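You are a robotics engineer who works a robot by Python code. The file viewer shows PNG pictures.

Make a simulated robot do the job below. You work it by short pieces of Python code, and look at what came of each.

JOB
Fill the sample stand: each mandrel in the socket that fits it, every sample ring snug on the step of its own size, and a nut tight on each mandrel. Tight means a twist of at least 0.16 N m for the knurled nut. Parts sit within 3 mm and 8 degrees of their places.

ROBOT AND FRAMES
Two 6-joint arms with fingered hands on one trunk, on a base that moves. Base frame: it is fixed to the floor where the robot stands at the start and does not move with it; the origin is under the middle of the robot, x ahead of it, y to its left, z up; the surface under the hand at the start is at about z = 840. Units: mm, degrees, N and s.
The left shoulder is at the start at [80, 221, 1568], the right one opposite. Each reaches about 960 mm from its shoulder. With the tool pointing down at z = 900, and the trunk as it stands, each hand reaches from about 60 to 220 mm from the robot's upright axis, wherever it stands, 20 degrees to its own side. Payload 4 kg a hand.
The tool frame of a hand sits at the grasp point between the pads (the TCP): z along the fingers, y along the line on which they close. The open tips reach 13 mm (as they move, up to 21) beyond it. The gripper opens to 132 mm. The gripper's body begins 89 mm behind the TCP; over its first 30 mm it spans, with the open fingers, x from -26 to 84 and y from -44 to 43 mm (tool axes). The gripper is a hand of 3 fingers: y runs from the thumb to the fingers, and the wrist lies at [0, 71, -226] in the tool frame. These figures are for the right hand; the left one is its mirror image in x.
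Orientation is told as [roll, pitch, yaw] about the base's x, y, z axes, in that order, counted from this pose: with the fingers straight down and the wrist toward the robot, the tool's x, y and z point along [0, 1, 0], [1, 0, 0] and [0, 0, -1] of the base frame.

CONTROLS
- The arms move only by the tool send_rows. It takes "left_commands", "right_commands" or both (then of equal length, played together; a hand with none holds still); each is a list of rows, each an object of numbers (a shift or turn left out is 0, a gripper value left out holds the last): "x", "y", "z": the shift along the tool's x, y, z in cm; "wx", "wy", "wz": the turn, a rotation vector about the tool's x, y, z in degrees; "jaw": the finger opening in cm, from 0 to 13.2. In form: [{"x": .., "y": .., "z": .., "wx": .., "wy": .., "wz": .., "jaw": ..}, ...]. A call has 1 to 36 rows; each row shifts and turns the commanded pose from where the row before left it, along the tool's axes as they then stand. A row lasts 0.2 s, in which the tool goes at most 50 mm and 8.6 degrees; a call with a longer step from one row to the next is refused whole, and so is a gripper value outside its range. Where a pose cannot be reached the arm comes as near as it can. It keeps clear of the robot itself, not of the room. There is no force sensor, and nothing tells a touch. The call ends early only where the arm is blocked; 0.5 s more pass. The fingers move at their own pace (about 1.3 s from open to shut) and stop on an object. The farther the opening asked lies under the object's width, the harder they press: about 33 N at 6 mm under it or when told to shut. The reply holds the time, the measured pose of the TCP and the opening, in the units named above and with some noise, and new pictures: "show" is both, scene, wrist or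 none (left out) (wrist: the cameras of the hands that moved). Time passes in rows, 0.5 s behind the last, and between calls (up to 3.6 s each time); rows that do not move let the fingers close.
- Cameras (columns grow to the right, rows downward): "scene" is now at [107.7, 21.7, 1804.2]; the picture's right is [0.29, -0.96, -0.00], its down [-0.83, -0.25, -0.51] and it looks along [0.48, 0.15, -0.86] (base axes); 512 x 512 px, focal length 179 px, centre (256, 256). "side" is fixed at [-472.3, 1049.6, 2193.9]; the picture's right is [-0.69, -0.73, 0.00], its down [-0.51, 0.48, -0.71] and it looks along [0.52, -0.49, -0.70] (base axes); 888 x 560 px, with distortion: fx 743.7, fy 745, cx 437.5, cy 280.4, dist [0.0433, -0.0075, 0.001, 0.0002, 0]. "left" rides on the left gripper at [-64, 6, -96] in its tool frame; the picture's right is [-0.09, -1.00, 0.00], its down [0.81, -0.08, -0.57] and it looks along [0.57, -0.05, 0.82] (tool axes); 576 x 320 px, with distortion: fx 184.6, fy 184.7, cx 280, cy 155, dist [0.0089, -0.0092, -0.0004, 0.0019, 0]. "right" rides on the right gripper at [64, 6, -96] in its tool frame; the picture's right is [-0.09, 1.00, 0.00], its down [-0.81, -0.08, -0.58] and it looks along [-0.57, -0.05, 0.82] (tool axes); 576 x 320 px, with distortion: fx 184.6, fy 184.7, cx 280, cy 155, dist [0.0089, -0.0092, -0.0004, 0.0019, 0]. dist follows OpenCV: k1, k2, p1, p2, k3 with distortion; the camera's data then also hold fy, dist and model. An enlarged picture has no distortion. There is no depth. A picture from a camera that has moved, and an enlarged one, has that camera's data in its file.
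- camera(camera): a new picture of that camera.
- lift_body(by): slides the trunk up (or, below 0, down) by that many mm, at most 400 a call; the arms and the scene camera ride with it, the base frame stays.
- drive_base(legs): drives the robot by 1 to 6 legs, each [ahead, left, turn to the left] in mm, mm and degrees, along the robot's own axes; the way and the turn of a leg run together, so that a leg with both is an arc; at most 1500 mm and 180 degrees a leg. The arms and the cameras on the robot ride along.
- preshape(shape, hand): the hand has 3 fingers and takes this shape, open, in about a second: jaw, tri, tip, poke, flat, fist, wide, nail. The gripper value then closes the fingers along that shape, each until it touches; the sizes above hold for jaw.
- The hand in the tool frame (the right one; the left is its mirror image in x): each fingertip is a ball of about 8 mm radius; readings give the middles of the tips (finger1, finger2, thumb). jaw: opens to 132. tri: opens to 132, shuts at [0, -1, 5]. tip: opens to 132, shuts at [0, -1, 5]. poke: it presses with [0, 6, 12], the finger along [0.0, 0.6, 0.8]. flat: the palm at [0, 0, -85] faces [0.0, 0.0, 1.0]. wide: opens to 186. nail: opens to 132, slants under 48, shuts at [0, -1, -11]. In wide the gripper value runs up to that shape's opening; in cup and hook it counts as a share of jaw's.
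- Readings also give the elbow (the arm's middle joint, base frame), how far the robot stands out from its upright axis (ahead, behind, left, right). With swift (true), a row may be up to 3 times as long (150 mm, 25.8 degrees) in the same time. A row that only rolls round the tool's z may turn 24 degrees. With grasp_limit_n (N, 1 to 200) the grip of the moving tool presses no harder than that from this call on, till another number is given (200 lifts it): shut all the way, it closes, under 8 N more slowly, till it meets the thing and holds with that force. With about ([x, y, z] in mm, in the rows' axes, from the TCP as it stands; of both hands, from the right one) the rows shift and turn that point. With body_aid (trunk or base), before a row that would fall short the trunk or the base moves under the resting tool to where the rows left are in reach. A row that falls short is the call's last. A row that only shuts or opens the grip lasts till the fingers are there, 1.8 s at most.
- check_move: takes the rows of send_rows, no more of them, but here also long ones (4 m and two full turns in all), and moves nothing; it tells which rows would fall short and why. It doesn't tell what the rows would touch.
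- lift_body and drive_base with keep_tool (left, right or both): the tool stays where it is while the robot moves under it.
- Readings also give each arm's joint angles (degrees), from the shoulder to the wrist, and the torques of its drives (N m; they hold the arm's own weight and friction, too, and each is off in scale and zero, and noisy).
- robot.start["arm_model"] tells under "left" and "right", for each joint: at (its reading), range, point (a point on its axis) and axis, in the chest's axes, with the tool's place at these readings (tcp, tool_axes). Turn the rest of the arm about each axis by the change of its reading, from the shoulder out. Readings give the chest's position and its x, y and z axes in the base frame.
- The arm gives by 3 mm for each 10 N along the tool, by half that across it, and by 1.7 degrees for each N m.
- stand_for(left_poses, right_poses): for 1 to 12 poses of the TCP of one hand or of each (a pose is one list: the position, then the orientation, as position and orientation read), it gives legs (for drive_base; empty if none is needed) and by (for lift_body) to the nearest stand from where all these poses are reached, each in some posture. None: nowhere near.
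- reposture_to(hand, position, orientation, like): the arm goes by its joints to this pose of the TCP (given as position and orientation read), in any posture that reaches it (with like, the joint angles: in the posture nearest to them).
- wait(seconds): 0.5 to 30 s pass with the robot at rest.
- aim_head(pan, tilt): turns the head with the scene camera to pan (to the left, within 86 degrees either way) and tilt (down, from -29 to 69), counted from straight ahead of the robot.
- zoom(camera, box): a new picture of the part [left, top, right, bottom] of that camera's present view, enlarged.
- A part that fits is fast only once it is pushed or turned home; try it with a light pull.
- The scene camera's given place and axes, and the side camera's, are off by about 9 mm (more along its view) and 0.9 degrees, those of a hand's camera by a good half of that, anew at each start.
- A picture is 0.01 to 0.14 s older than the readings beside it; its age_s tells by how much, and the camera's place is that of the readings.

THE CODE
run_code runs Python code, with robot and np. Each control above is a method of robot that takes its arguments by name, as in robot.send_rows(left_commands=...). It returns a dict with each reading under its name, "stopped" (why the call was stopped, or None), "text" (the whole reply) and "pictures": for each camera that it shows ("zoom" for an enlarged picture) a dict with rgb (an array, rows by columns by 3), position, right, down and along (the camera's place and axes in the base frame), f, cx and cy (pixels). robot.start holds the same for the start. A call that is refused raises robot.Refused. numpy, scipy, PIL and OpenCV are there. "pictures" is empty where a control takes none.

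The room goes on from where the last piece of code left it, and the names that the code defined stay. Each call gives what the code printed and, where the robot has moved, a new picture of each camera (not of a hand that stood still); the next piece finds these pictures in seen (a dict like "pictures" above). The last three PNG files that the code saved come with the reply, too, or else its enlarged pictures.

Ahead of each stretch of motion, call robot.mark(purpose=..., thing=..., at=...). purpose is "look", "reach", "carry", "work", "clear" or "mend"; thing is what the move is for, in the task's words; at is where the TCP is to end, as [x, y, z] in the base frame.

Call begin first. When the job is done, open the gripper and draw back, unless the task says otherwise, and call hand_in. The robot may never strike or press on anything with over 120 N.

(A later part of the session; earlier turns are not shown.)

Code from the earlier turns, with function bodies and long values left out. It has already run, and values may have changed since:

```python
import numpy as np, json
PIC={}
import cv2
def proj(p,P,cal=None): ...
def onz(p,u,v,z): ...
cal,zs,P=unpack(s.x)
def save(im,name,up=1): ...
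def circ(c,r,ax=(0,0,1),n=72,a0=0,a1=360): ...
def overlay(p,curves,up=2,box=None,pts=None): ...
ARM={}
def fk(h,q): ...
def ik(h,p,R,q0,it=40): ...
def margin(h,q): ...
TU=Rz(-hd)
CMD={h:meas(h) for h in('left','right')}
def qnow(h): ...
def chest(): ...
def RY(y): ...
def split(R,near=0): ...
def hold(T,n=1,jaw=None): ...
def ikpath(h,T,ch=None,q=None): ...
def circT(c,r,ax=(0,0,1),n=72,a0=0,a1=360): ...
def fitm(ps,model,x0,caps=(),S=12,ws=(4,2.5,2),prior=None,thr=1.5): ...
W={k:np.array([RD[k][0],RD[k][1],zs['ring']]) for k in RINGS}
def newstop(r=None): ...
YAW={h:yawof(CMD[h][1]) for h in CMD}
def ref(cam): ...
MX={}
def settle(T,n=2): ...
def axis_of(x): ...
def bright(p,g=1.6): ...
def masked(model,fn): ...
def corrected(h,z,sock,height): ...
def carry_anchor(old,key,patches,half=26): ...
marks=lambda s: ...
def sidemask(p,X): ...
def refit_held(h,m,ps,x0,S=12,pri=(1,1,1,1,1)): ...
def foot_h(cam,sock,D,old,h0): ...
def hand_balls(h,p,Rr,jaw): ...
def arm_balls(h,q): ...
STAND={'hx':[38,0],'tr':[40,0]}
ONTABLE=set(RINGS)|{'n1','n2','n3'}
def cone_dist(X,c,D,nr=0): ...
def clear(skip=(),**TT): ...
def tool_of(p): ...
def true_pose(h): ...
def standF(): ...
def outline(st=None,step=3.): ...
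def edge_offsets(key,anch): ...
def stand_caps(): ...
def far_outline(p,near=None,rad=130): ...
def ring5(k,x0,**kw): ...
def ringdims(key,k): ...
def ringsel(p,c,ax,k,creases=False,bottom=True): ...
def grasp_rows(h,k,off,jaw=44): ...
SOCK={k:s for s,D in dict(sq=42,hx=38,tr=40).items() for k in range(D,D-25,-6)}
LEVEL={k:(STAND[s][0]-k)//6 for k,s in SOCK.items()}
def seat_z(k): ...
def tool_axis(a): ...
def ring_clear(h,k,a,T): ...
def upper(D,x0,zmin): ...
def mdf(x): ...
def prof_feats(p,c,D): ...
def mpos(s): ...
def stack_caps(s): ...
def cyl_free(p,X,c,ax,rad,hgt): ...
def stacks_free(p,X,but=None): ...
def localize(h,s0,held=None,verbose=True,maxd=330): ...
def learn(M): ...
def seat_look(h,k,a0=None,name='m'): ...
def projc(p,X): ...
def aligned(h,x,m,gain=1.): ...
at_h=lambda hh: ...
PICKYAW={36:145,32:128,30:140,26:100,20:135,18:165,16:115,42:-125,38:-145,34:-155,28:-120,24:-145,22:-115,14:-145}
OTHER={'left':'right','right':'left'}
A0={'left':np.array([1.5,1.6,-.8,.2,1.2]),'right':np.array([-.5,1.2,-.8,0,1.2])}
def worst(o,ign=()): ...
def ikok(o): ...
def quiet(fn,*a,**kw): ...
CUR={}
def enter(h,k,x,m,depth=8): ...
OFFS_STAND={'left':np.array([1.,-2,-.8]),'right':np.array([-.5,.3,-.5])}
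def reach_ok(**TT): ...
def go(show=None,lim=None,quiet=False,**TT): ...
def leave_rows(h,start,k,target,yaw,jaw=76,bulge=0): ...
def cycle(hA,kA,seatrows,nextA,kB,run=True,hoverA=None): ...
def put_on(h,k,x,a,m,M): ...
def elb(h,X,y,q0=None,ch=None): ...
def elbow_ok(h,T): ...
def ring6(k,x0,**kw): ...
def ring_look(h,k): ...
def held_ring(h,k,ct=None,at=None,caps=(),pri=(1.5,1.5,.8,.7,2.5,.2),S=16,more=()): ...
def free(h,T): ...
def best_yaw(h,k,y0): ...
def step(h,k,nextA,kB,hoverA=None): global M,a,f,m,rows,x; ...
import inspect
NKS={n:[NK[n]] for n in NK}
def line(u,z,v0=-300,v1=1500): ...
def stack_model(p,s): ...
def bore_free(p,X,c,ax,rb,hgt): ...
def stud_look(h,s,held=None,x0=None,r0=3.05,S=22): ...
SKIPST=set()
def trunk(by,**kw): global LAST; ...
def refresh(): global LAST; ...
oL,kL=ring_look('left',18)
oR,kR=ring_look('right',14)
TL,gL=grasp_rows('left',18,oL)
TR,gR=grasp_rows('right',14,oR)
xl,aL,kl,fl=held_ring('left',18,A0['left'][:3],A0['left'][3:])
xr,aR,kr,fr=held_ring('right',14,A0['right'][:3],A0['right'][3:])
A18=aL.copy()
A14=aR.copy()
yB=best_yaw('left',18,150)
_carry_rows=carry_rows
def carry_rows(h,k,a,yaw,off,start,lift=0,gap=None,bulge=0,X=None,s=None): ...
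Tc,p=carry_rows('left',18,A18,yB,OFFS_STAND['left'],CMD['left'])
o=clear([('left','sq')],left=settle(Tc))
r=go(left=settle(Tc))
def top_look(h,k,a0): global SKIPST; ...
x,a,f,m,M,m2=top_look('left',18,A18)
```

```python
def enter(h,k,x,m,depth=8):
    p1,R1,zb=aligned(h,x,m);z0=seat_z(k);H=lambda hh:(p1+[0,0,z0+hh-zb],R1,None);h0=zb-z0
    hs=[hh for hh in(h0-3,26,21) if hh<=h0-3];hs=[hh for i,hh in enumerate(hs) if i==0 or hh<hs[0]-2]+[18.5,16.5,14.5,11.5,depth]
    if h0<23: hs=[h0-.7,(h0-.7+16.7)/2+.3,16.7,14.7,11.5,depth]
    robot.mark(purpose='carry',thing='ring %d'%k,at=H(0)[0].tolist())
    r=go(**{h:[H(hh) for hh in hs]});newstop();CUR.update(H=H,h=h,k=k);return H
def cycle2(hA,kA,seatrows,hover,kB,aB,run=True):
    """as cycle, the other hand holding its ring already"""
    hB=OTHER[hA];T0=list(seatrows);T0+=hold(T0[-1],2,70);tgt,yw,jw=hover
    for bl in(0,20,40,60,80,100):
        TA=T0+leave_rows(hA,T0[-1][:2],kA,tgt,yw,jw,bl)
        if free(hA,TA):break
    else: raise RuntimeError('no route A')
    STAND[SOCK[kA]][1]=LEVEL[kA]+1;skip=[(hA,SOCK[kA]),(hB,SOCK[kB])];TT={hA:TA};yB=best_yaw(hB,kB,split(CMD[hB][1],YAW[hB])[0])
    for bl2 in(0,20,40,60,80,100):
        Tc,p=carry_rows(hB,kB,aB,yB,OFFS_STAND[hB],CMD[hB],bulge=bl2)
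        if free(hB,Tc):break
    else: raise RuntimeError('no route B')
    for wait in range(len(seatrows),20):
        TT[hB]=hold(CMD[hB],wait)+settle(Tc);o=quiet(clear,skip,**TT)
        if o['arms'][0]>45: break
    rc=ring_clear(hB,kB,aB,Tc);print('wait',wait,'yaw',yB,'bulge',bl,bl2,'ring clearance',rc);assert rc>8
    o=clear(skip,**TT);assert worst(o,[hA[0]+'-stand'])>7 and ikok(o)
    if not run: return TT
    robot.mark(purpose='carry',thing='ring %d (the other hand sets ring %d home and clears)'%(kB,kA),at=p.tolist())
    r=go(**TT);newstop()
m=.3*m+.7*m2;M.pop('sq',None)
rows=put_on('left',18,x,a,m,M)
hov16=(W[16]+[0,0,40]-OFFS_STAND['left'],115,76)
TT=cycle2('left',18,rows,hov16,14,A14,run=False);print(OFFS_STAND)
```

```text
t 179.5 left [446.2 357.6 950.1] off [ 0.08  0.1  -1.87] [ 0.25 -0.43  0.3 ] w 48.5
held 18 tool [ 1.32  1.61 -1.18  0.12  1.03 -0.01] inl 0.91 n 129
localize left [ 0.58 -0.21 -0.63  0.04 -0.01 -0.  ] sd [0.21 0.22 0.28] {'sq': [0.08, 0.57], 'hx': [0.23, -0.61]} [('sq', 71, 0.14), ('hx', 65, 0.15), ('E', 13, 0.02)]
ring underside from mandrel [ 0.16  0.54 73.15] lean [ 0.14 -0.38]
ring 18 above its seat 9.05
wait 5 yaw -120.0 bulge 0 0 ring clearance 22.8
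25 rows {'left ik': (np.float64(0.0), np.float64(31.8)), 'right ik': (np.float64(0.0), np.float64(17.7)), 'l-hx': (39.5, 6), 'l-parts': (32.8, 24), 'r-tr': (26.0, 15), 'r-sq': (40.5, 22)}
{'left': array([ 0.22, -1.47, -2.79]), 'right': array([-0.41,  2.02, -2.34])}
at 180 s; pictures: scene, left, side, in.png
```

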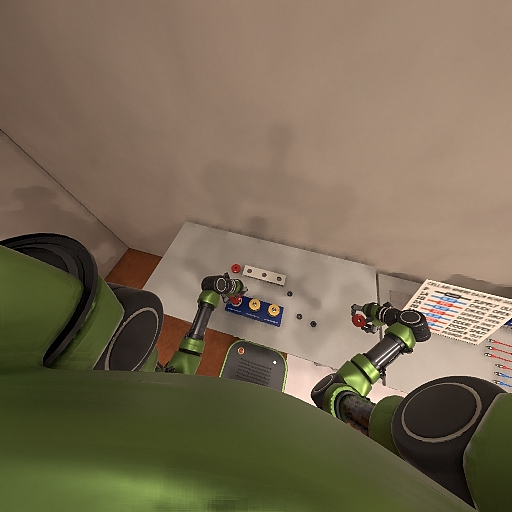

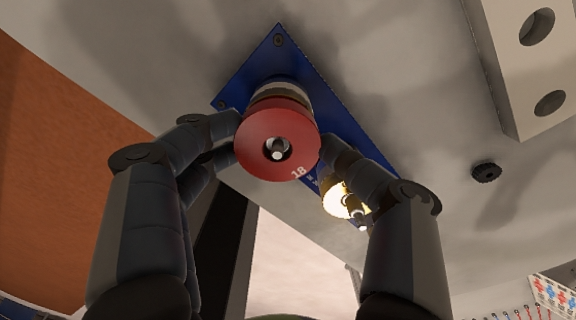

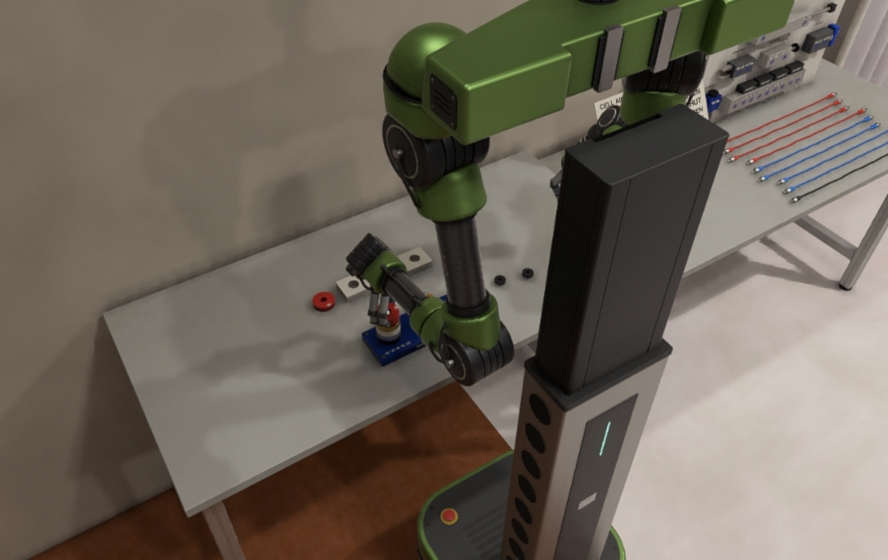

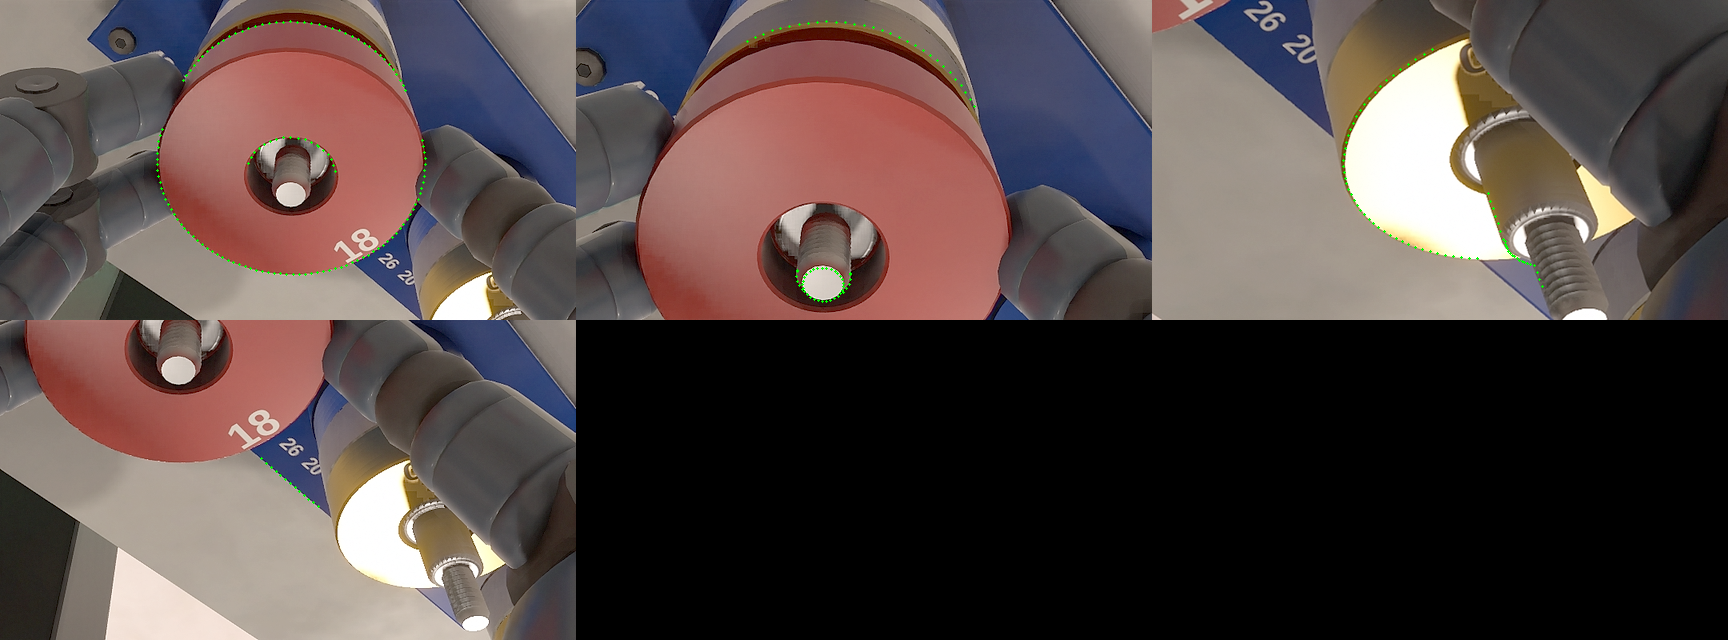

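```python
print({k:v[:3] for k,v in MX.items()})
ps=ref('side');pl=ref('left')
zr=np.mean([v[2] for v in MX.values()])
for uv in [(336,281),(347,294),(421,247),(432,259)]: print(uv,onz(ps,np.array(uv,float),zr),onz(ps,np.array(uv,float),zr)@TU)
print(W[16]@TU)
for y in(115,130,145):
    b=hand_balls('left',W[16]+[0,0,1],RY(y),76);print(y,[(q@TU).round(0).tolist() for q in b[0][[0,7,14,16]]])
```

```text
{'mA': array([638.6 , 310.09, 860.56]), 'mB': array([621.72, 221.99, 860.23]), 'mC': array([605.4 , 133.52, 860.46])}
Traceback (most recent call last):
  File "code106", line 4, in <module>
    for uv in [(336,281),(347,294),(421,247),(432,259)]: print(uv,onz(ps,np.array(uv,float),zr),onz(ps,np.array(uv,float),zr)@TU)
                                                                  ~~~^^^^^^^^^^^^^^^^^^^^^^^^^^
TypeError: onz() missing 1 required positional argument: 'z'
at 180 s; pictures: none, as the robot has not moved
```

```python
for uv in [(336,281),(347,294),(421,247),(432,259)]: 
    X=onz(ps,uv[0],uv[1],zr);print(uv,X,X@TU)
print(W[16]@TU,[MX[k][:3]@TU for k in MX])
for y in(115,130,145):
    b=hand_balls('left',W[16]+[0,0,1],RY(y),76);print(y,[(q@TU).round(0).tolist() for q in b[0][[0,7,14,16]]])
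```

```text
(336, 281) [676.05 334.84 860.42] [600.87 456.21 860.42]
(347, 294) [621.11 342.54 860.42] [545.46 453.41 860.42]
(421, 247) [624.59  91.75 860.42] [596.13 207.78 860.42]
(432, 259) [570.72 101.57 860.42] [541.37 207.27 860.42]
[566.   509.85 854.81] [array([568.75, 424.85, 860.56]), array([568.76, 335.14, 860.23]), array([569.4 , 245.18, 860.46])]
115 [[529.0, 540.0, 851.0], [549.0, 554.0, 851.0], [593.0, 473.0, 851.0], [597.0, 467.0, 870.0]]
130 [[523.0, 530.0, 851.0], [538.0, 548.0, 851.0], [602.0, 481.0, 851.0], [607.0, 476.0, 870.0]]
145 [[519.0, 518.0, 851.0], [529.0, 540.0, 851.0], [608.0, 491.0, 851.0], [614.0, 488.0, 870.0]]
at 180 s; pictures: none, as the robot has not moved
```

```python
PICKYAW[16]=135;OFFS_STAND['right']=np.array([0.,1.1,-1.5])
hov16=(W[16]+[0,0,40]-np.array([0,0,-1.5]),135,76)
cycle2('left',18,rows,hov16,14,A14)
x,a,f,m,M,m2=top_look('right',14,A14)
```

```text
wait 5 yaw -120.0 bulge 0 0 ring clearance 23.2
25 rows {'left ik': (np.float64(0.0), np.float64(31.8)), 'right ik': (np.float64(0.0), np.float64(17.7)), 'l-hx': (39.5, 6), 'l-parts': (32.2, 24), 'r-tr': (25.3, 15), 'r-sq': (39.3, 24)}
t 185.1 left [650.7 396.2 895.3] off [-1.21  2.11 -1.01] [-0.07 -0.07  0.4 ] w 74.1
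t 185.1 right [424.5 260.2 964.2] off [-2.57  2.03 -1.09] [-0.25 -0.23  0.31] w 47.9
held 14 tool [ 0.06  0.9  -0.85 -0.06  0.69  0.01] inl 0.94 n 127
localize right [ 1.66 -0.99 -0.44 -0.05  0.03  0.02] sd [0.16 0.2  0.16] {'sq': [-0.06, 0.59], 'tr': [0.46, -0.06]} [('sq', 51, 0.06), ('tr', 179, 0.12), ('E', 8, 0.02), ('E', 7, 0.3)]
ring underside from mandrel [-1.13  0.96 86.46] lean [-0.22  0.4 ]
stud hx at [ 0.29 -0.73] r 3.04 inl 1.0 n 24
underside from stud [-1.15  1.28 86.46]
at 185 s; pictures: scene, right, left, side, m.png, stud.png
```

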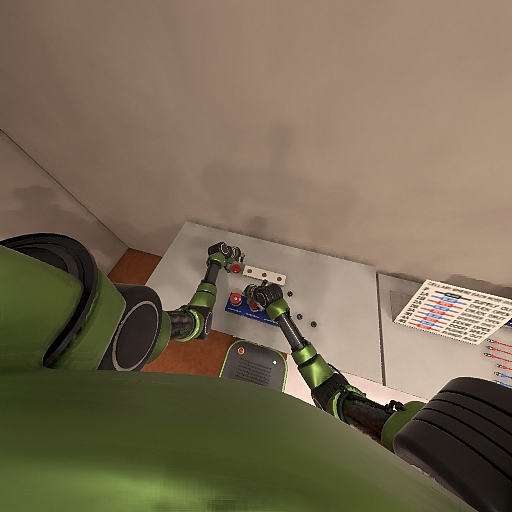

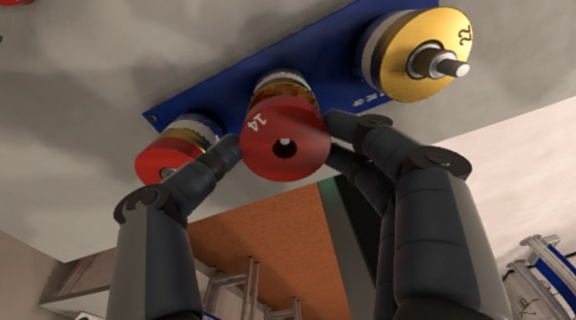

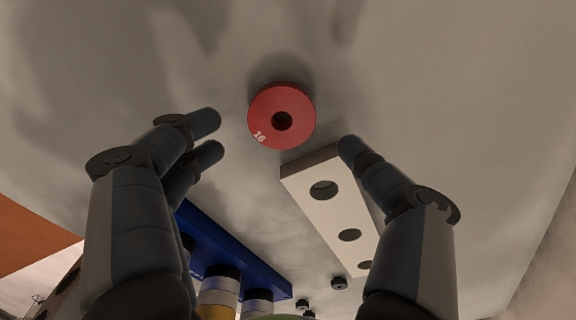

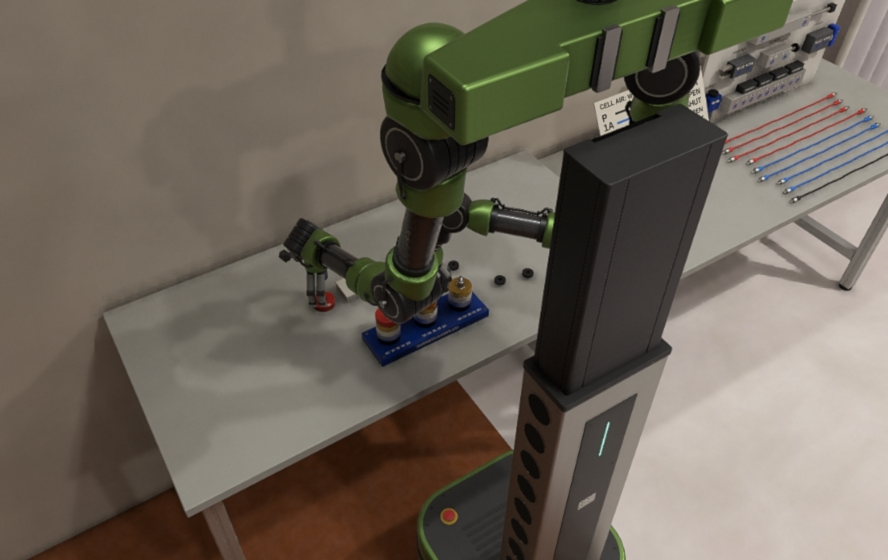

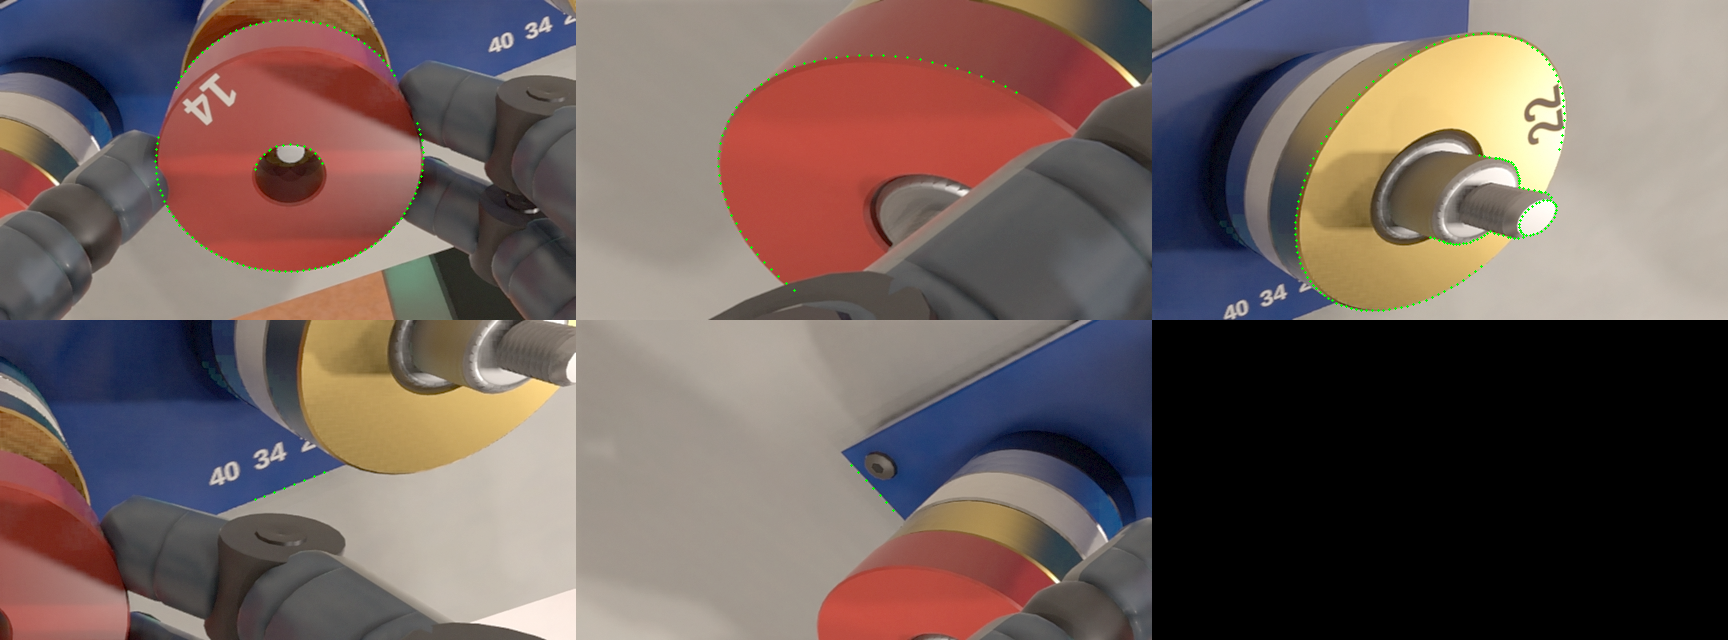

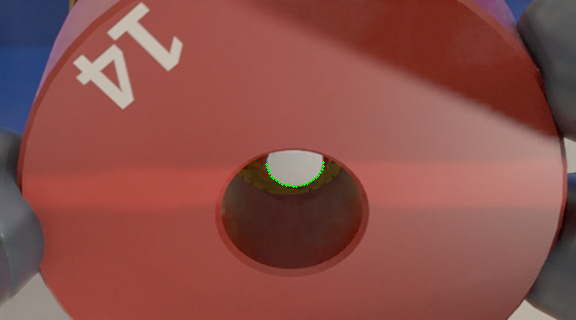

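```python
def dark_ellipse(p,c):
    """rough centre of the nut's hole"""
    g=cv2.GaussianBlur(p['rgb'].astype(np.float32).mean(2),(0,0),6);u,v=proj(p,np.array([c]))[0].astype(int)
    sub=g[max(v-45,0):v+45,max(u-45,0):u+45];return sub
NUT={}
for n in('n1','n2','n3'):
    ps=[PIC[k] for k in NKS[n]]
    x0=np.r_[P[n][:2],855.3,4.2]
    md=lambda x,p:circT(x[:3],x[3],n=48)
    g=fitm(ps,md,x0,(),S=30,ws=(5,3,2),thr=1.0);xx=g['x'];NUT[n]=xx
    print(n,xx,g['inl'].round(2),g['med'].round(2),g['n'])
ims=[]
for n in('n1','n2','n3'):
    xx=NUT[n];ims.append(np.hstack([overlay(bright(PIC[k]),[circ(xx[:3],xx[3],n=24),circ(xx[:3],15,n=60),circ(xx[:3]-[0,0,11],15,n=60),circ(np.r_[xx[:2],839.8],10,n=40)],1) for k in NKS[n]]))
save(np.vstack(ims),'nuts')
```

```text
n1 [525.77  67.92 853.01   4.57] 0.55 0.76 126
n2 [405.48  18.96 853.8    4.52] 0.73 0.48 144
n3 [374.82 -52.36 853.85   4.5 ] 0.54 0.89 144
at 185 s; pictures: nuts.png
```

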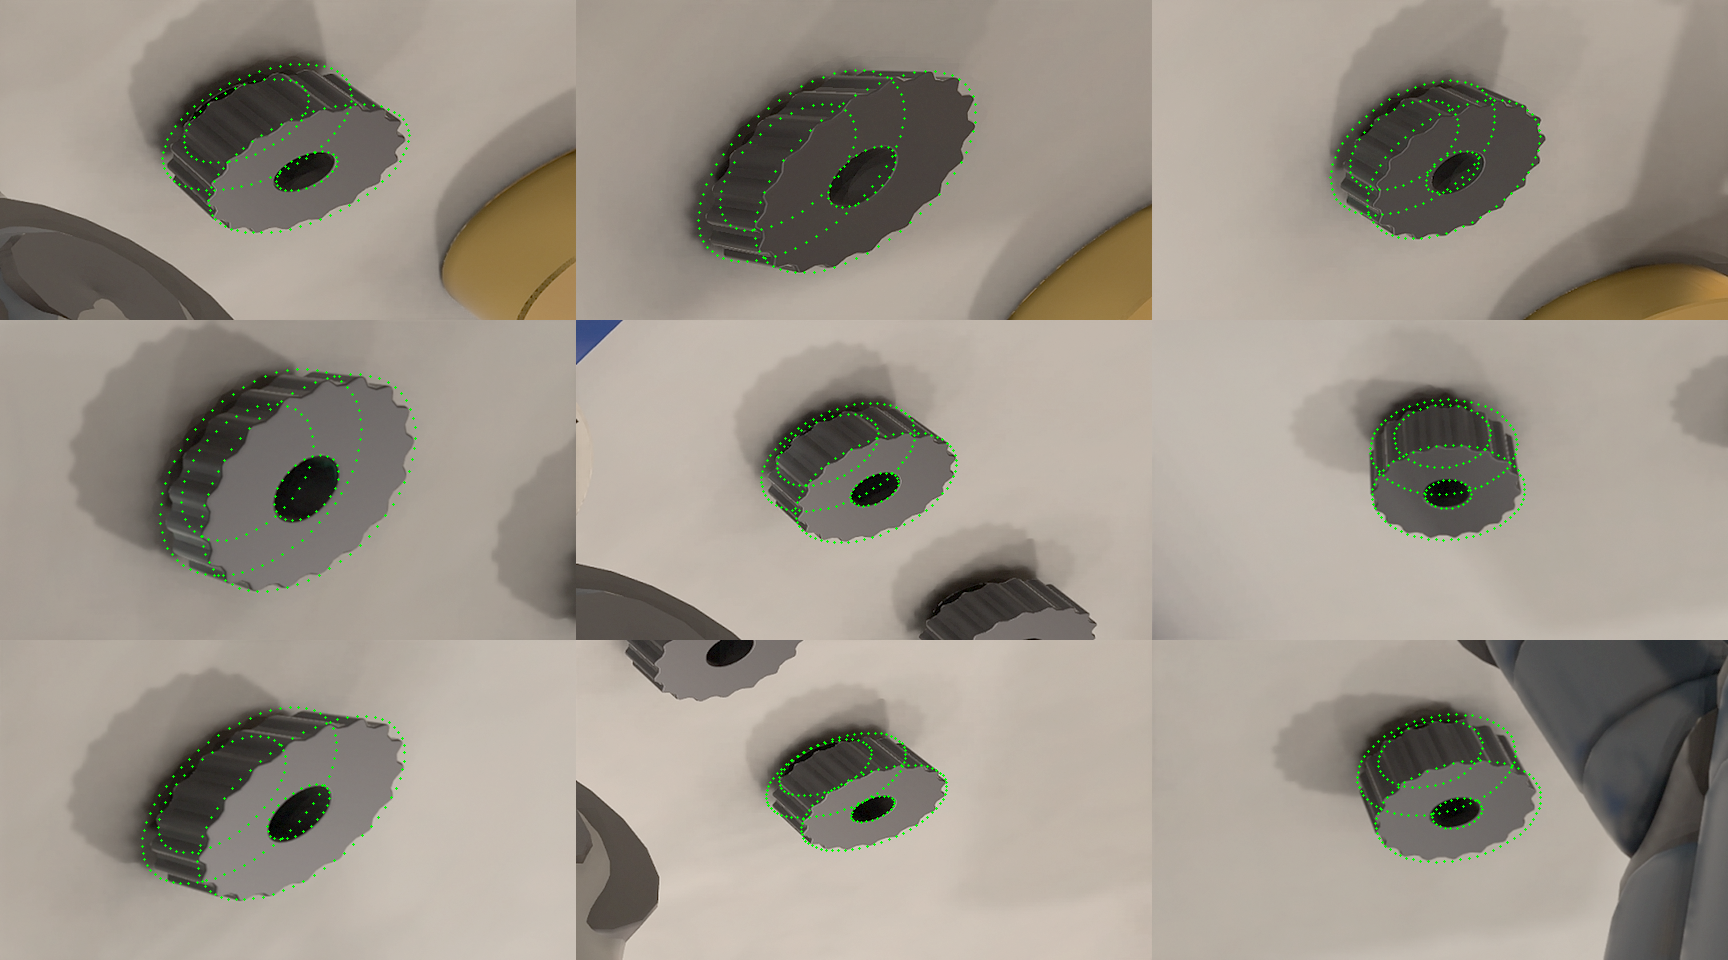

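```python
for n in NUT: W[n]=np.r_[NUT[n][:2],853.8];P[n]=W[n].copy()
c0,A_=chest();print(c0)
def yaw_range(h,X,ch,y0=None,mg=4,step=4,qs=None):
    c,A=ch;sg=-1 if h=='right' else 1;y0=sg*100 if y0 is None else y0
    q=np.array([0,10,90,-sg*0,-70,90*(1 if h=='right' else 1)],float) if qs is None else qs
    q=QREF[h].copy()
    for i in range(3): q,e=ik(h,A.T@(X-c),A.T@RY(y0),q,it=60)
    def good(q,e):
        E=fk(h,q)[2][2];return e<.5 and margin(h,q)>mg and q[2]>14 and abs(E[1])>np.interp(E[0],[-20,0,30],[182,165,100])
    if not good(q,e): return None
    out=[];QQ={y0:q}
    for d in(-1,1):
        y=y0;qq=q
        while abs(y-y0)<400:
            q2,e=ik(h,A.T@(X-c),A.T@RY(y+d*step),qq)
            if not good(q2,e) or abs(q2-qq).max()>25:break
            y+=d*step;qq=q2;QQ[y]=q2
        out.append(y)
    return out[0],out[1],QQ
QREF={'right':qnow('right'),'left':qnow('left')};print(QREF)
for back in(0,60,100,140,180,220):
  for left in(-100,0,100):
    ch=(c0+A_@[-back,left,0]*[1,1,0],A_);o=[]
    for h in('right','left'):
        for s in('sq','hx','tr'):
            r_=yaw_range(h,W[s]+[0,0,101],ch);o.append('%s %s'%(s,'-' if r_ is None else '%d..%d(%d)'%(r_[0],r_[1],r_[1]-r_[0])))
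    print(back,left,'R',o[:3],'L',o[3:])
```

```text
[  71.   239.9 1585.1]
{'right': array([-45.5,  -5.7,  99.3,  18.3, -58.6, 149.5]), 'left': array([ 11.6,   6.3,  74. ,  34.1, -54.7, 121.1])}
0 -100 R ['sq -', 'hx -124..-40(84)', 'tr -132..-32(100)'] L ['sq 76..124(48)', 'hx 56..152(96)', 'tr 36..132(96)']
0 0 R ['sq -124..-40(84)', 'hx -132..-32(100)', 'tr -144..-48(96)'] L ['sq 56..152(96)', 'hx 36..132(96)', 'tr 20..120(100)']
0 100 R ['sq -132..-32(100)', 'hx -144..-48(96)', 'tr -160..-64(96)'] L ['sq 36..132(96)', 'hx 20..120(100)', 'tr 4..108(104)']
60 -100 R ['sq -', 'hx -128..-64(64)', 'tr -136..-32(104)'] L ['sq 72..172(100)', 'hx 56..152(96)', 'tr 40..136(96)']
60 0 R ['sq -128..-64(64)', 'hx -136..-32(104)', 'tr -148..-48(100)'] L ['sq 56..152(96)', 'hx 40..136(96)', 'tr 20..124(104)']
60 100 R ['sq -136..-32(104)', 'hx -148..-48(100)', 'tr -164..-64(100)'] L ['sq 40..136(96)', 'hx 20..124(104)', 'tr 4..112(108)']
100 -100 R ['sq -', 'hx -132..-80(52)', 'tr -140..-28(112)'] L ['sq 68..168(100)', 'hx 56..152(96)', 'tr 40..140(100)']
100 0 R ['sq -132..-80(52)', 'hx -140..-28(112)', 'tr -152..-48(104)'] L ['sq 56..152(96)', 'hx 40..140(100)', 'tr 20..128(108)']
100 100 R ['sq -140..-28(112)', 'hx -152..-48(104)', 'tr -164..-64(100)'] L ['sq 40..140(100)', 'hx 20..128(108)', 'tr 4..116(112)']
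140 -100 R ['sq -', 'hx -', 'tr -144..-24(120)'] L ['sq 64..168(104)', 'hx 52..156(104)', 'tr 36..140(104)']
140 0 R ['sq -', 'hx -144..-24(120)', 'tr -156..-44(112)'] L ['sq 52..156(104)', 'hx 36..140(104)', 'tr 16..128(112)']
140 100 R ['sq -144..-24(120)', 'hx -156..-44(112)', 'tr -168..-64(104)'] L ['sq 36..140(104)', 'hx 16..128(112)', 'tr 24..120(96)']
180 -100 R ['sq -', 'hx -', 'tr -148..-44(104)'] L ['sq 60..168(108)', 'hx 48..156(108)', 'tr 32..144(112)']
180 0 R ['sq -', 'hx -148..-44(104)', 'tr -156..-36(120)'] L ['sq 48..156(108)', 'hx 32..144(112)', 'tr 8..132(124)']
180 100 R ['sq -148..-44(104)', 'hx -156..-36(120)', 'tr -168..-56(112)'] L ['sq 32..144(112)', 'hx 8..132(124)', 'tr 40..124(84)']
220 -100 R ['sq -', 'hx -', 'tr -148..-64(84)'] L ['sq 48..168(120)', 'hx 36..156(120)', 'tr 20..144(124)']
220 0 R ['sq -', 'hx -148..-60(88)', 'tr -160..-4(156)'] L ['sq 40..156(116)', 'hx 20..144(124)', 'tr 0..132(132)']
220 100 R ['sq -148..-60(88)', 'hx -160..0(160)', 'tr -168..-48(120)'] L ['sq 20..144(124)', 'hx 0..132(132)', 'tr 60..124(64)']
at 185 s; pictures: none, as the robot has not moved
```

```python
h='right';X=W['hx']+[0,0,101]
r_=yaw_range(h,X,(c0,A_))
for y in sorted(r_[2])[::3]: print(y,r_[2][y].round(0))
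print(ARM[h]['pt'],ARM[h]['ax'],ARM[h]['tcp'],ARM[h]['R'],ARM[h]['at'])
```

```text
-132 [-47.  -6.  99.  10. -54. 165.]
-120 [-44.  -6.  99.  20. -58. 148.]
-108 [-42.  -4.  97.  28. -64. 133.]
-96 [-41.  -3.  96.  34. -71. 121.]
-84 [-40.  -1.  94.  37. -78. 109.]
-72 [-39.   1.  91.  40. -86.  99.]
-60 [-39.   4.  88.  40. -93.  90.]
-48 [ -39.    6.   86.   39. -100.   80.]
-36 [ -40.    8.   83.   38. -107.   71.]
[[  73.5 -221.2  104. ]
 [  73.9 -221.2    0.4]
 [ 407.4 -185.5 -171.5]
 [ 504.1 -175.2 -234.5]
 [ 728.7 -151.2 -289.9]
 [ 684.  -151.2 -343.8]] [[ 0.    0.   -1.  ]
 [ 0.11 -0.99  0.  ]
 [ 0.11 -0.99  0.  ]
 [ 0.97  0.1  -0.24]
 [ 0.09 -0.99 -0.07]
 [-0.64  0.   -0.77]] [ 659.3 -151.2 -515.9] [[-0.    1.    0.01]
 [ 1.    0.    0.  ]
 [ 0.    0.01 -1.  ]] [  -6.1    56.86   19.13    4.33 -115.65    6.56]
at 185 s; pictures: none, as the robot has not moved
```

```python
def RYT(y,al): return RY(y)@cv2.Rodrigues(np.radians([-al,0,0]))[0]
print(RYT(0,6).T@[0,0,-1])
def yaw_range(h,X,ch,al=0,y0=None,mg=4,step=4,emin=14):
    c,A=ch;sg=-1 if h=='right' else 1;y0=sg*100 if y0 is None else y0;q=QREF[h].copy()
    for i in range(3): q,e=ik(h,A.T@(X-c),A.T@RYT(y0,al),q,it=60)
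    def good(q,e):
        E=fk(h,q)[2][2];return e<.5 and margin(h,q)>mg and q[2]>emin and abs(E[1])>np.interp(E[0],[-20,0,30],[182,165,100])
    if not good(q,e): return None
    out=[];QQ={y0:q}
    for d in(-1,1):
        y=y0;qq=q
        while abs(y-y0)<400:
            q2,e=ik(h,A.T@(X-c),A.T@RYT(y+d*step,al),qq)
            if not good(q2,e) or abs(q2-qq).max()>25:break
            y+=d*step;qq=q2;QQ[y]=q2
        out.append(y)
    return out[0],out[1],QQ
for al in(0,3,6,9,12):
  for back,left in((0,0),(30,0),(100,0),(130,0),(200,0),(220,0),(220,300)):
    ch=(c0+A_@[-back,left,0]*[1,1,0],A_);o=[]
    for h in('right','left'):
        for s in('sq','hx','tr'):
            r_=yaw_range(h,W[s]+[0,0,101],ch,al);o.append('%s %s'%(s,'-' if r_ is None else '%d..%d(%d)'%(r_[0],r_[1],r_[1]-r_[0])))
    print(al,back,left,'R',o[:3],'L',o[3:])
```

```text
[ 0.   -0.1   0.99]
0 0 0 R ['sq -124..-40(84)', 'hx -132..-32(100)', 'tr -144..-48(96)'] L ['sq 56..152(96)', 'hx 36..132(96)', 'tr 20..120(100)']
0 30 0 R ['sq -128..-52(76)', 'hx -136..-32(104)', 'tr -148..-48(100)'] L ['sq 56..152(96)', 'hx 40..136(96)', 'tr 20..120(100)']
0 100 0 R ['sq -132..-80(52)', 'hx -140..-28(112)', 'tr -152..-48(104)'] L ['sq 56..152(96)', 'hx 40..140(100)', 'tr 20..128(108)']
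0 130 0 R ['sq -136..-100(36)', 'hx -144..-20(124)', 'tr -152..-44(108)'] L ['sq 52..156(104)', 'hx 36..140(104)', 'tr 20..128(108)']
0 200 0 R ['sq -', 'hx -148..-52(96)', 'tr -156..-28(128)'] L ['sq 44..156(112)', 'hx 28..144(116)', 'tr -24..132(156)']
0 220 0 R ['sq -', 'hx -148..-60(88)', 'tr -160..-4(156)'] L ['sq 40..156(116)', 'hx 20..144(124)', 'tr 0..132(132)']
0 220 300 R ['sq -168..-48(120)', 'hx -180..-64(116)', 'tr -192..-72(120)'] L ['sq 60..124(64)', 'hx -', 'tr -']
3 0 0 R ['sq -124..-40(84)', 'hx -132..-28(104)', 'tr -144..-44(100)'] L ['sq 52..152(100)', 'hx 32..132(100)', 'tr 16..116(100)']
3 30 0 R ['sq -128..-52(76)', 'hx -136..-28(108)', 'tr -144..-44(100)'] L ['sq 52..152(100)', 'hx 36..136(100)', 'tr 20..120(100)']
3 100 0 R ['sq -132..-92(40)', 'hx -140..-24(116)', 'tr -152..-44(108)'] L ['sq 52..152(100)', 'hx 36..140(104)', 'tr 20..124(104)']
3 130 0 R ['sq -', 'hx -144..-20(124)', 'tr -152..-44(108)'] L ['sq 48..152(104)', 'hx 36..140(104)', 'tr 16..128(112)']
3 200 0 R ['sq -', 'hx -148..-52(96)', 'tr -156..-28(128)'] L ['sq 40..156(116)', 'hx 24..144(120)', 'tr -12..132(144)']
3 220 0 R ['sq -', 'hx -148..-64(84)', 'tr -156..180(336)'] L ['sq 36..156(120)', 'hx 16..144(128)', 'tr -20..132(152)']
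3 220 300 R ['sq -168..-44(124)', 'hx -180..-60(120)', 'tr -192..-68(124)'] L ['sq 64..124(60)', 'hx -', 'tr -']
6 0 0 R ['sq -124..-40(84)', 'hx -132..-24(108)', 'tr -144..-40(104)'] L ['sq 48..152(104)', 'hx 28..132(104)', 'tr 12..116(104)']
6 30 0 R ['sq -128..-56(72)', 'hx -132..-24(108)', 'tr -144..-40(104)'] L ['sq 48..152(104)', 'hx 32..132(100)', 'tr 16..120(104)']
6 100 0 R ['sq -', 'hx -140..-20(120)', 'tr -152..-40(112)'] L ['sq 48..152(104)', 'hx 32..136(104)', 'tr 16..124(108)']
6 130 0 R ['sq -', 'hx -144..-16(128)', 'tr -152..-40(112)'] L ['sq 48..152(104)', 'hx 32..140(108)', 'tr 12..128(116)']
6 200 0 R ['sq -', 'hx -148..-52(96)', 'tr -156..-24(132)'] L ['sq 36..152(116)', 'hx 20..140(120)', 'tr -8..132(140)']
6 220 0 R ['sq -', 'hx -148..-64(84)', 'tr -156..0(156)'] L ['sq 32..152(120)', 'hx 12..144(132)', 'tr -48..132(180)']
6 220 300 R ['sq -168..-44(124)', 'hx -180..-56(124)', 'tr -192..-64(128)'] L ['sq 80..124(44)', 'hx -', 'tr -']
9 0 0 R ['sq -124..-40(84)', 'hx -132..-20(112)', 'tr -140..-36(104)'] L ['sq 44..152(108)', 'hx 24..132(108)', 'tr 8..116(108)']
9 30 0 R ['sq -124..-60(64)', 'hx -132..-20(112)', 'tr -144..-36(108)'] L ['sq 44..152(108)', 'hx 28..132(104)', 'tr 12..120(108)']
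9 100 0 R ['sq -', 'hx -140..-16(124)', 'tr -148..-40(108)'] L ['sq 44..152(108)', 'hx 28..136(108)', 'tr 12..124(112)']
9 130 0 R ['sq -', 'hx -140..-12(128)', 'tr -152..-36(116)'] L ['sq 44..152(108)', 'hx 28..140(112)', 'tr 8..128(120)']
9 200 0 R ['sq -', 'hx -148..-52(96)', 'tr -156..-20(136)'] L ['sq 32..152(120)', 'hx 16..140(124)', 'tr -12..132(144)']
9 220 0 R ['sq -', 'hx -148..-72(76)', 'tr -156..0(156)'] L ['sq 28..152(124)', 'hx 8..140(132)', 'tr -204..132(336)']
9 220 300 R ['sq -168..-36(132)', 'hx -180..-52(128)', 'tr -188..-60(128)'] L ['sq -', 'hx -', 'tr -']
12 0 0 R ['sq -124..-40(84)', 'hx -128..-16(112)', 'tr -140..-32(108)'] L ['sq 40..148(108)', 'hx 20..132(112)', 'tr 4..116(112)']
12 30 0 R ['sq -124..-76(48)', 'hx -132..-16(116)', 'tr -144..-32(112)'] L ['sq 40..152(112)', 'hx 24..132(108)', 'tr 8..120(112)']
12 100 0 R ['sq -', 'hx -140..-12(128)', 'tr -148..-32(116)'] L ['sq 40..152(112)', 'hx 24..136(112)', 'tr 8..124(116)']
12 130 0 R ['sq -', 'hx -140..-4(136)', 'tr -152..-32(120)'] L ['sq 40..152(112)', 'hx 24..136(112)', 'tr 4..128(124)']
12 200 0 R ['sq -', 'hx -148..-60(88)', 'tr -156..-16(140)'] L ['sq 28..152(124)', 'hx 12..140(128)', 'tr -20..132(152)']
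12 220 0 R ['sq -', 'hx -148..-88(60)', 'tr -156..180(336)'] L ['sq 24..152(128)', 'hx 4..140(136)', 'tr -204..132(336)']
12 220 300 R ['sq -168..-32(136)', 'hx -176..-48(128)', 'tr -188..-56(132)'] L ['sq -', 'hx -', 'tr -']
at 185 s; pictures: none, as the robot has not moved
```

```python
def egood(E): return abs(E[1])>np.interp(E[0],[-20,0,30,70],[182,165,100,-1])
def elbow_ok(h,T): return all(egood(fk(h,q)[2][2]) for q in ikpath(h,T)[0])
def yaw_range(h,X,ch,al=0,y0=None,mg=4,step=4,emin=14):
    c,A=ch;sg=-1 if h=='right' else 1;y0=sg*100 if y0 is None else y0;q=QREF[h].copy()
    for i in range(3): q,e=ik(h,A.T@(X-c),A.T@RYT(y0,al),q,it=60)
    good=lambda q,e:e<.5 and margin(h,q)>mg and q[2]>emin and egood(fk(h,q)[2][2])
    if not good(q,e): return None
    out=[];QQ={y0:q}
    for d in(-1,1):
        y=y0;qq=q
        while abs(y-y0)<400:
            q2,e=ik(h,A.T@(X-c),A.T@RYT(y+d*step,al),qq)
            if not good(q2,e) or abs(q2-qq).max()>25:break
            y+=d*step;qq=q2;QQ[y]=q2
        out.append(y)
    return out[0],out[1],QQ
for al in(0,3,6,9):
  for back,left in((0,0),(25,0),(50,0),(125,0),(150,0),(175,0),(225,0),(250,0)):
    ch=(c0+A_@[-back,left,0]*[1,1,0],A_);o=[]
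    for h in('right','left'):
        for s in('sq','hx','tr'):
            r_=yaw_range(h,W[s]+[0,0,101],ch,al);o.append('%s %s'%(s,'-' if r_ is None else '%d..%d(%d)'%(r_[0],r_[1],r_[1]-r_[0])))
    print(al,back,left,'R',o[:3],'L',o[3:])
```

```text
0 0 0 R ['sq -124..-8(116)', 'hx -132..-32(100)', 'tr -144..-48(96)'] L ['sq 56..152(96)', 'hx 36..132(96)', 'tr 20..120(100)']
0 25 0 R ['sq -128..-4(124)', 'hx -136..-32(104)', 'tr -148..-48(100)'] L ['sq 56..152(96)', 'hx 40..136(96)', 'tr 20..120(100)']
0 50 0 R ['sq -128..4(132)', 'hx -136..-32(104)', 'tr -148..-48(100)'] L ['sq 56..152(96)', 'hx 40..136(96)', 'tr 20..124(104)']
0 125 0 R ['sq -136..-32(104)', 'hx -144..-24(120)', 'tr -152..-48(104)'] L ['sq 52..156(104)', 'hx 36..140(104)', 'tr 20..128(108)']
0 150 0 R ['sq -136..-48(88)', 'hx -144..-4(140)', 'tr -156..-44(112)'] L ['sq 52..156(104)', 'hx 36..140(104)', 'tr 16..128(112)']
0 175 0 R ['sq -140..-64(76)', 'hx -148..-12(136)', 'tr -156..-40(116)'] L ['sq 48..156(108)', 'hx 32..144(112)', 'tr 8..132(124)']
0 225 0 R ['sq -144..-100(44)', 'hx -148..-60(88)', 'tr -160..-16(144)'] L ['sq 36..156(120)', 'hx 16..144(128)', 'tr 8..132(124)']
0 250 0 R ['sq -', 'hx -152..-76(76)', 'tr -160..-48(112)'] L ['sq 16..156(140)', 'hx 0..144(144)', 'tr 32..136(104)']
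3 0 0 R ['sq -124..-4(120)', 'hx -132..-28(104)', 'tr -144..-44(100)'] L ['sq 52..152(100)', 'hx 32..132(100)', 'tr 16..116(100)']
3 25 0 R ['sq -128..-4(124)', 'hx -136..-28(108)', 'tr -144..-44(100)'] L ['sq 52..152(100)', 'hx 36..136(100)', 'tr 20..120(100)']
3 50 0 R ['sq -128..4(132)', 'hx -136..-28(108)', 'tr -148..-44(104)'] L ['sq 52..152(100)', 'hx 36..136(100)', 'tr 20..124(104)']
3 125 0 R ['sq -136..-20(116)', 'hx -144..-20(124)', 'tr -152..-44(108)'] L ['sq 52..152(100)', 'hx 36..140(104)', 'tr 16..128(112)']
3 150 0 R ['sq -136..-44(92)', 'hx -144..-8(136)', 'tr -156..-40(116)'] L ['sq 48..152(104)', 'hx 32..140(108)', 'tr 12..128(116)']
3 175 0 R ['sq -140..-60(80)', 'hx -144..192(336)', 'tr -156..-36(120)'] L ['sq 44..152(108)', 'hx 28..140(112)', 'tr 8..132(124)']
3 225 0 R ['sq -', 'hx -148..-52(96)', 'tr -156..180(336)'] L ['sq 32..156(124)', 'hx 16..144(128)', 'tr -16..132(148)']
3 250 0 R ['sq -', 'hx -152..-76(76)', 'tr -160..-36(124)'] L ['sq 20..156(136)', 'hx -196..144(340)', 'tr 24..136(112)']
6 0 0 R ['sq -124..-4(120)', 'hx -132..-24(108)', 'tr -144..-40(104)'] L ['sq 48..152(104)', 'hx 28..132(104)', 'tr 12..116(104)']
6 25 0 R ['sq -124..0(124)', 'hx -132..-24(108)', 'tr -144..-40(104)'] L ['sq 48..152(104)', 'hx 32..132(100)', 'tr 16..120(104)']
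6 50 0 R ['sq -128..8(136)', 'hx -136..-24(112)', 'tr -148..-44(104)'] L ['sq 48..152(104)', 'hx 32..136(104)', 'tr 16..120(104)']
6 125 0 R ['sq -136..0(136)', 'hx -140..-16(124)', 'tr -152..-40(112)'] L ['sq 48..152(104)', 'hx 32..140(108)', 'tr 12..128(116)']
6 150 0 R ['sq -136..-32(104)', 'hx -144..-8(136)', 'tr -152..-36(116)'] L ['sq 44..152(108)', 'hx 28..140(112)', 'tr 8..128(120)']
6 175 0 R ['sq -140..-60(80)', 'hx -144..192(336)', 'tr -156..-32(124)'] L ['sq 40..152(112)', 'hx 28..140(112)', 'tr 4..132(128)']
6 225 0 R ['sq -', 'hx -148..-44(104)', 'tr -156..180(336)'] L ['sq 32..152(120)', 'hx 12..144(132)', 'tr -204..132(336)']
6 250 0 R ['sq -', 'hx -152..-72(80)', 'tr -160..-4(156)'] L ['sq 16..156(140)', 'hx -196..144(340)', 'tr 8..136(128)']
9 0 0 R ['sq -124..0(124)', 'hx -132..-20(112)', 'tr -140..-36(104)'] L ['sq 44..152(108)', 'hx 24..132(108)', 'tr 8..116(108)']
9 25 0 R ['sq -124..4(128)', 'hx -132..-20(112)', 'tr -144..-36(108)'] L ['sq 44..152(108)', 'hx 28..132(104)', 'tr 12..120(108)']
9 50 0 R ['sq -128..12(140)', 'hx -136..-20(116)', 'tr -148..-40(108)'] L ['sq 44..152(108)', 'hx 28..136(108)', 'tr 12..120(108)']
9 125 0 R ['sq -132..204(336)', 'hx -140..-12(128)', 'tr -152..-36(116)'] L ['sq 44..152(108)', 'hx 28..140(112)', 'tr 8..128(120)']
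9 150 0 R ['sq -136..-20(116)', 'hx -144..-4(140)', 'tr -152..-32(120)'] L ['sq 40..152(112)', 'hx 24..140(116)', 'tr 4..128(124)']
9 175 0 R ['sq -136..-56(80)', 'hx -144..192(336)', 'tr -156..-28(128)'] L ['sq 40..152(112)', 'hx 24..140(116)', 'tr 0..128(128)']
9 225 0 R ['sq -', 'hx -148..-28(120)', 'tr -156..180(336)'] L ['sq 28..152(124)', 'hx 8..144(136)', 'tr -204..132(336)']
9 250 0 R ['sq -', 'hx -148..-68(80)', 'tr -156..180(336)'] L ['sq 12..152(140)', 'hx -192..144(336)', 'tr -204..132(336)']
at 185 s; pictures: none, as the robot has not moved
```

```python
m=.3*m+.7*m2;M.pop('hx',None)
rows=put_on('right',14,x,a,m,M)
hovN=(W['n3']+[0,0,40]-np.array([-.5,1.2,-1.2]),-115,50)
TT=cycle('right',14,rows,None,16,run=False,hoverA=hovN)
```

```text
t 186.7 right [424.5 258.5 950.1] off [-3.76  1.62 -0.83] [-0.16 -0.39  0.1 ] w 47.4
held 14 tool [ 0.1   0.36 -0.75 -0.1  -0.05  0.  ] inl 0.94 n 128
localize right [ 1.26 -0.37 -0.62  0.05 -0.04  0.07] sd [0.13 0.16 0.15] {'sq': [0.07, 0.64], 'hx': [0.19, -0.53], 'tr': [0.36, 0.0]} [('sq', 45, 0.05), ('hx', 80, 0.08), ('tr', 187, 0.12), ('E', 7, 0.38), ('E', 5, 0.06), ('E', 4, 0.02)]
ring underside from mandrel [ 0.14  0.18 72.63] lean [0.22 0.64]
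ring 14 above its seat 8.53
ring 16 seen at [0.02 0.51 0.33] bevel 0.39 inl 0.9 dz 0.25 -0.33
wait 3 yaw 110.0 bulge 0 0 ring clearance 24.2 grasp [652.47 393.19 856.02]
29 rows {'left ik': (np.float64(0.0), np.float64(17.6)), 'right ik': (np.float64(0.0), np.float64(23.9)), 'r-tr': (15.6, 10), 'r-sq': (21.8, 5), 'r-parts': (31.6, 28), 'l-hx': (36.4, 26)}
at 187 s; pictures: scene, right, side, in.png
```

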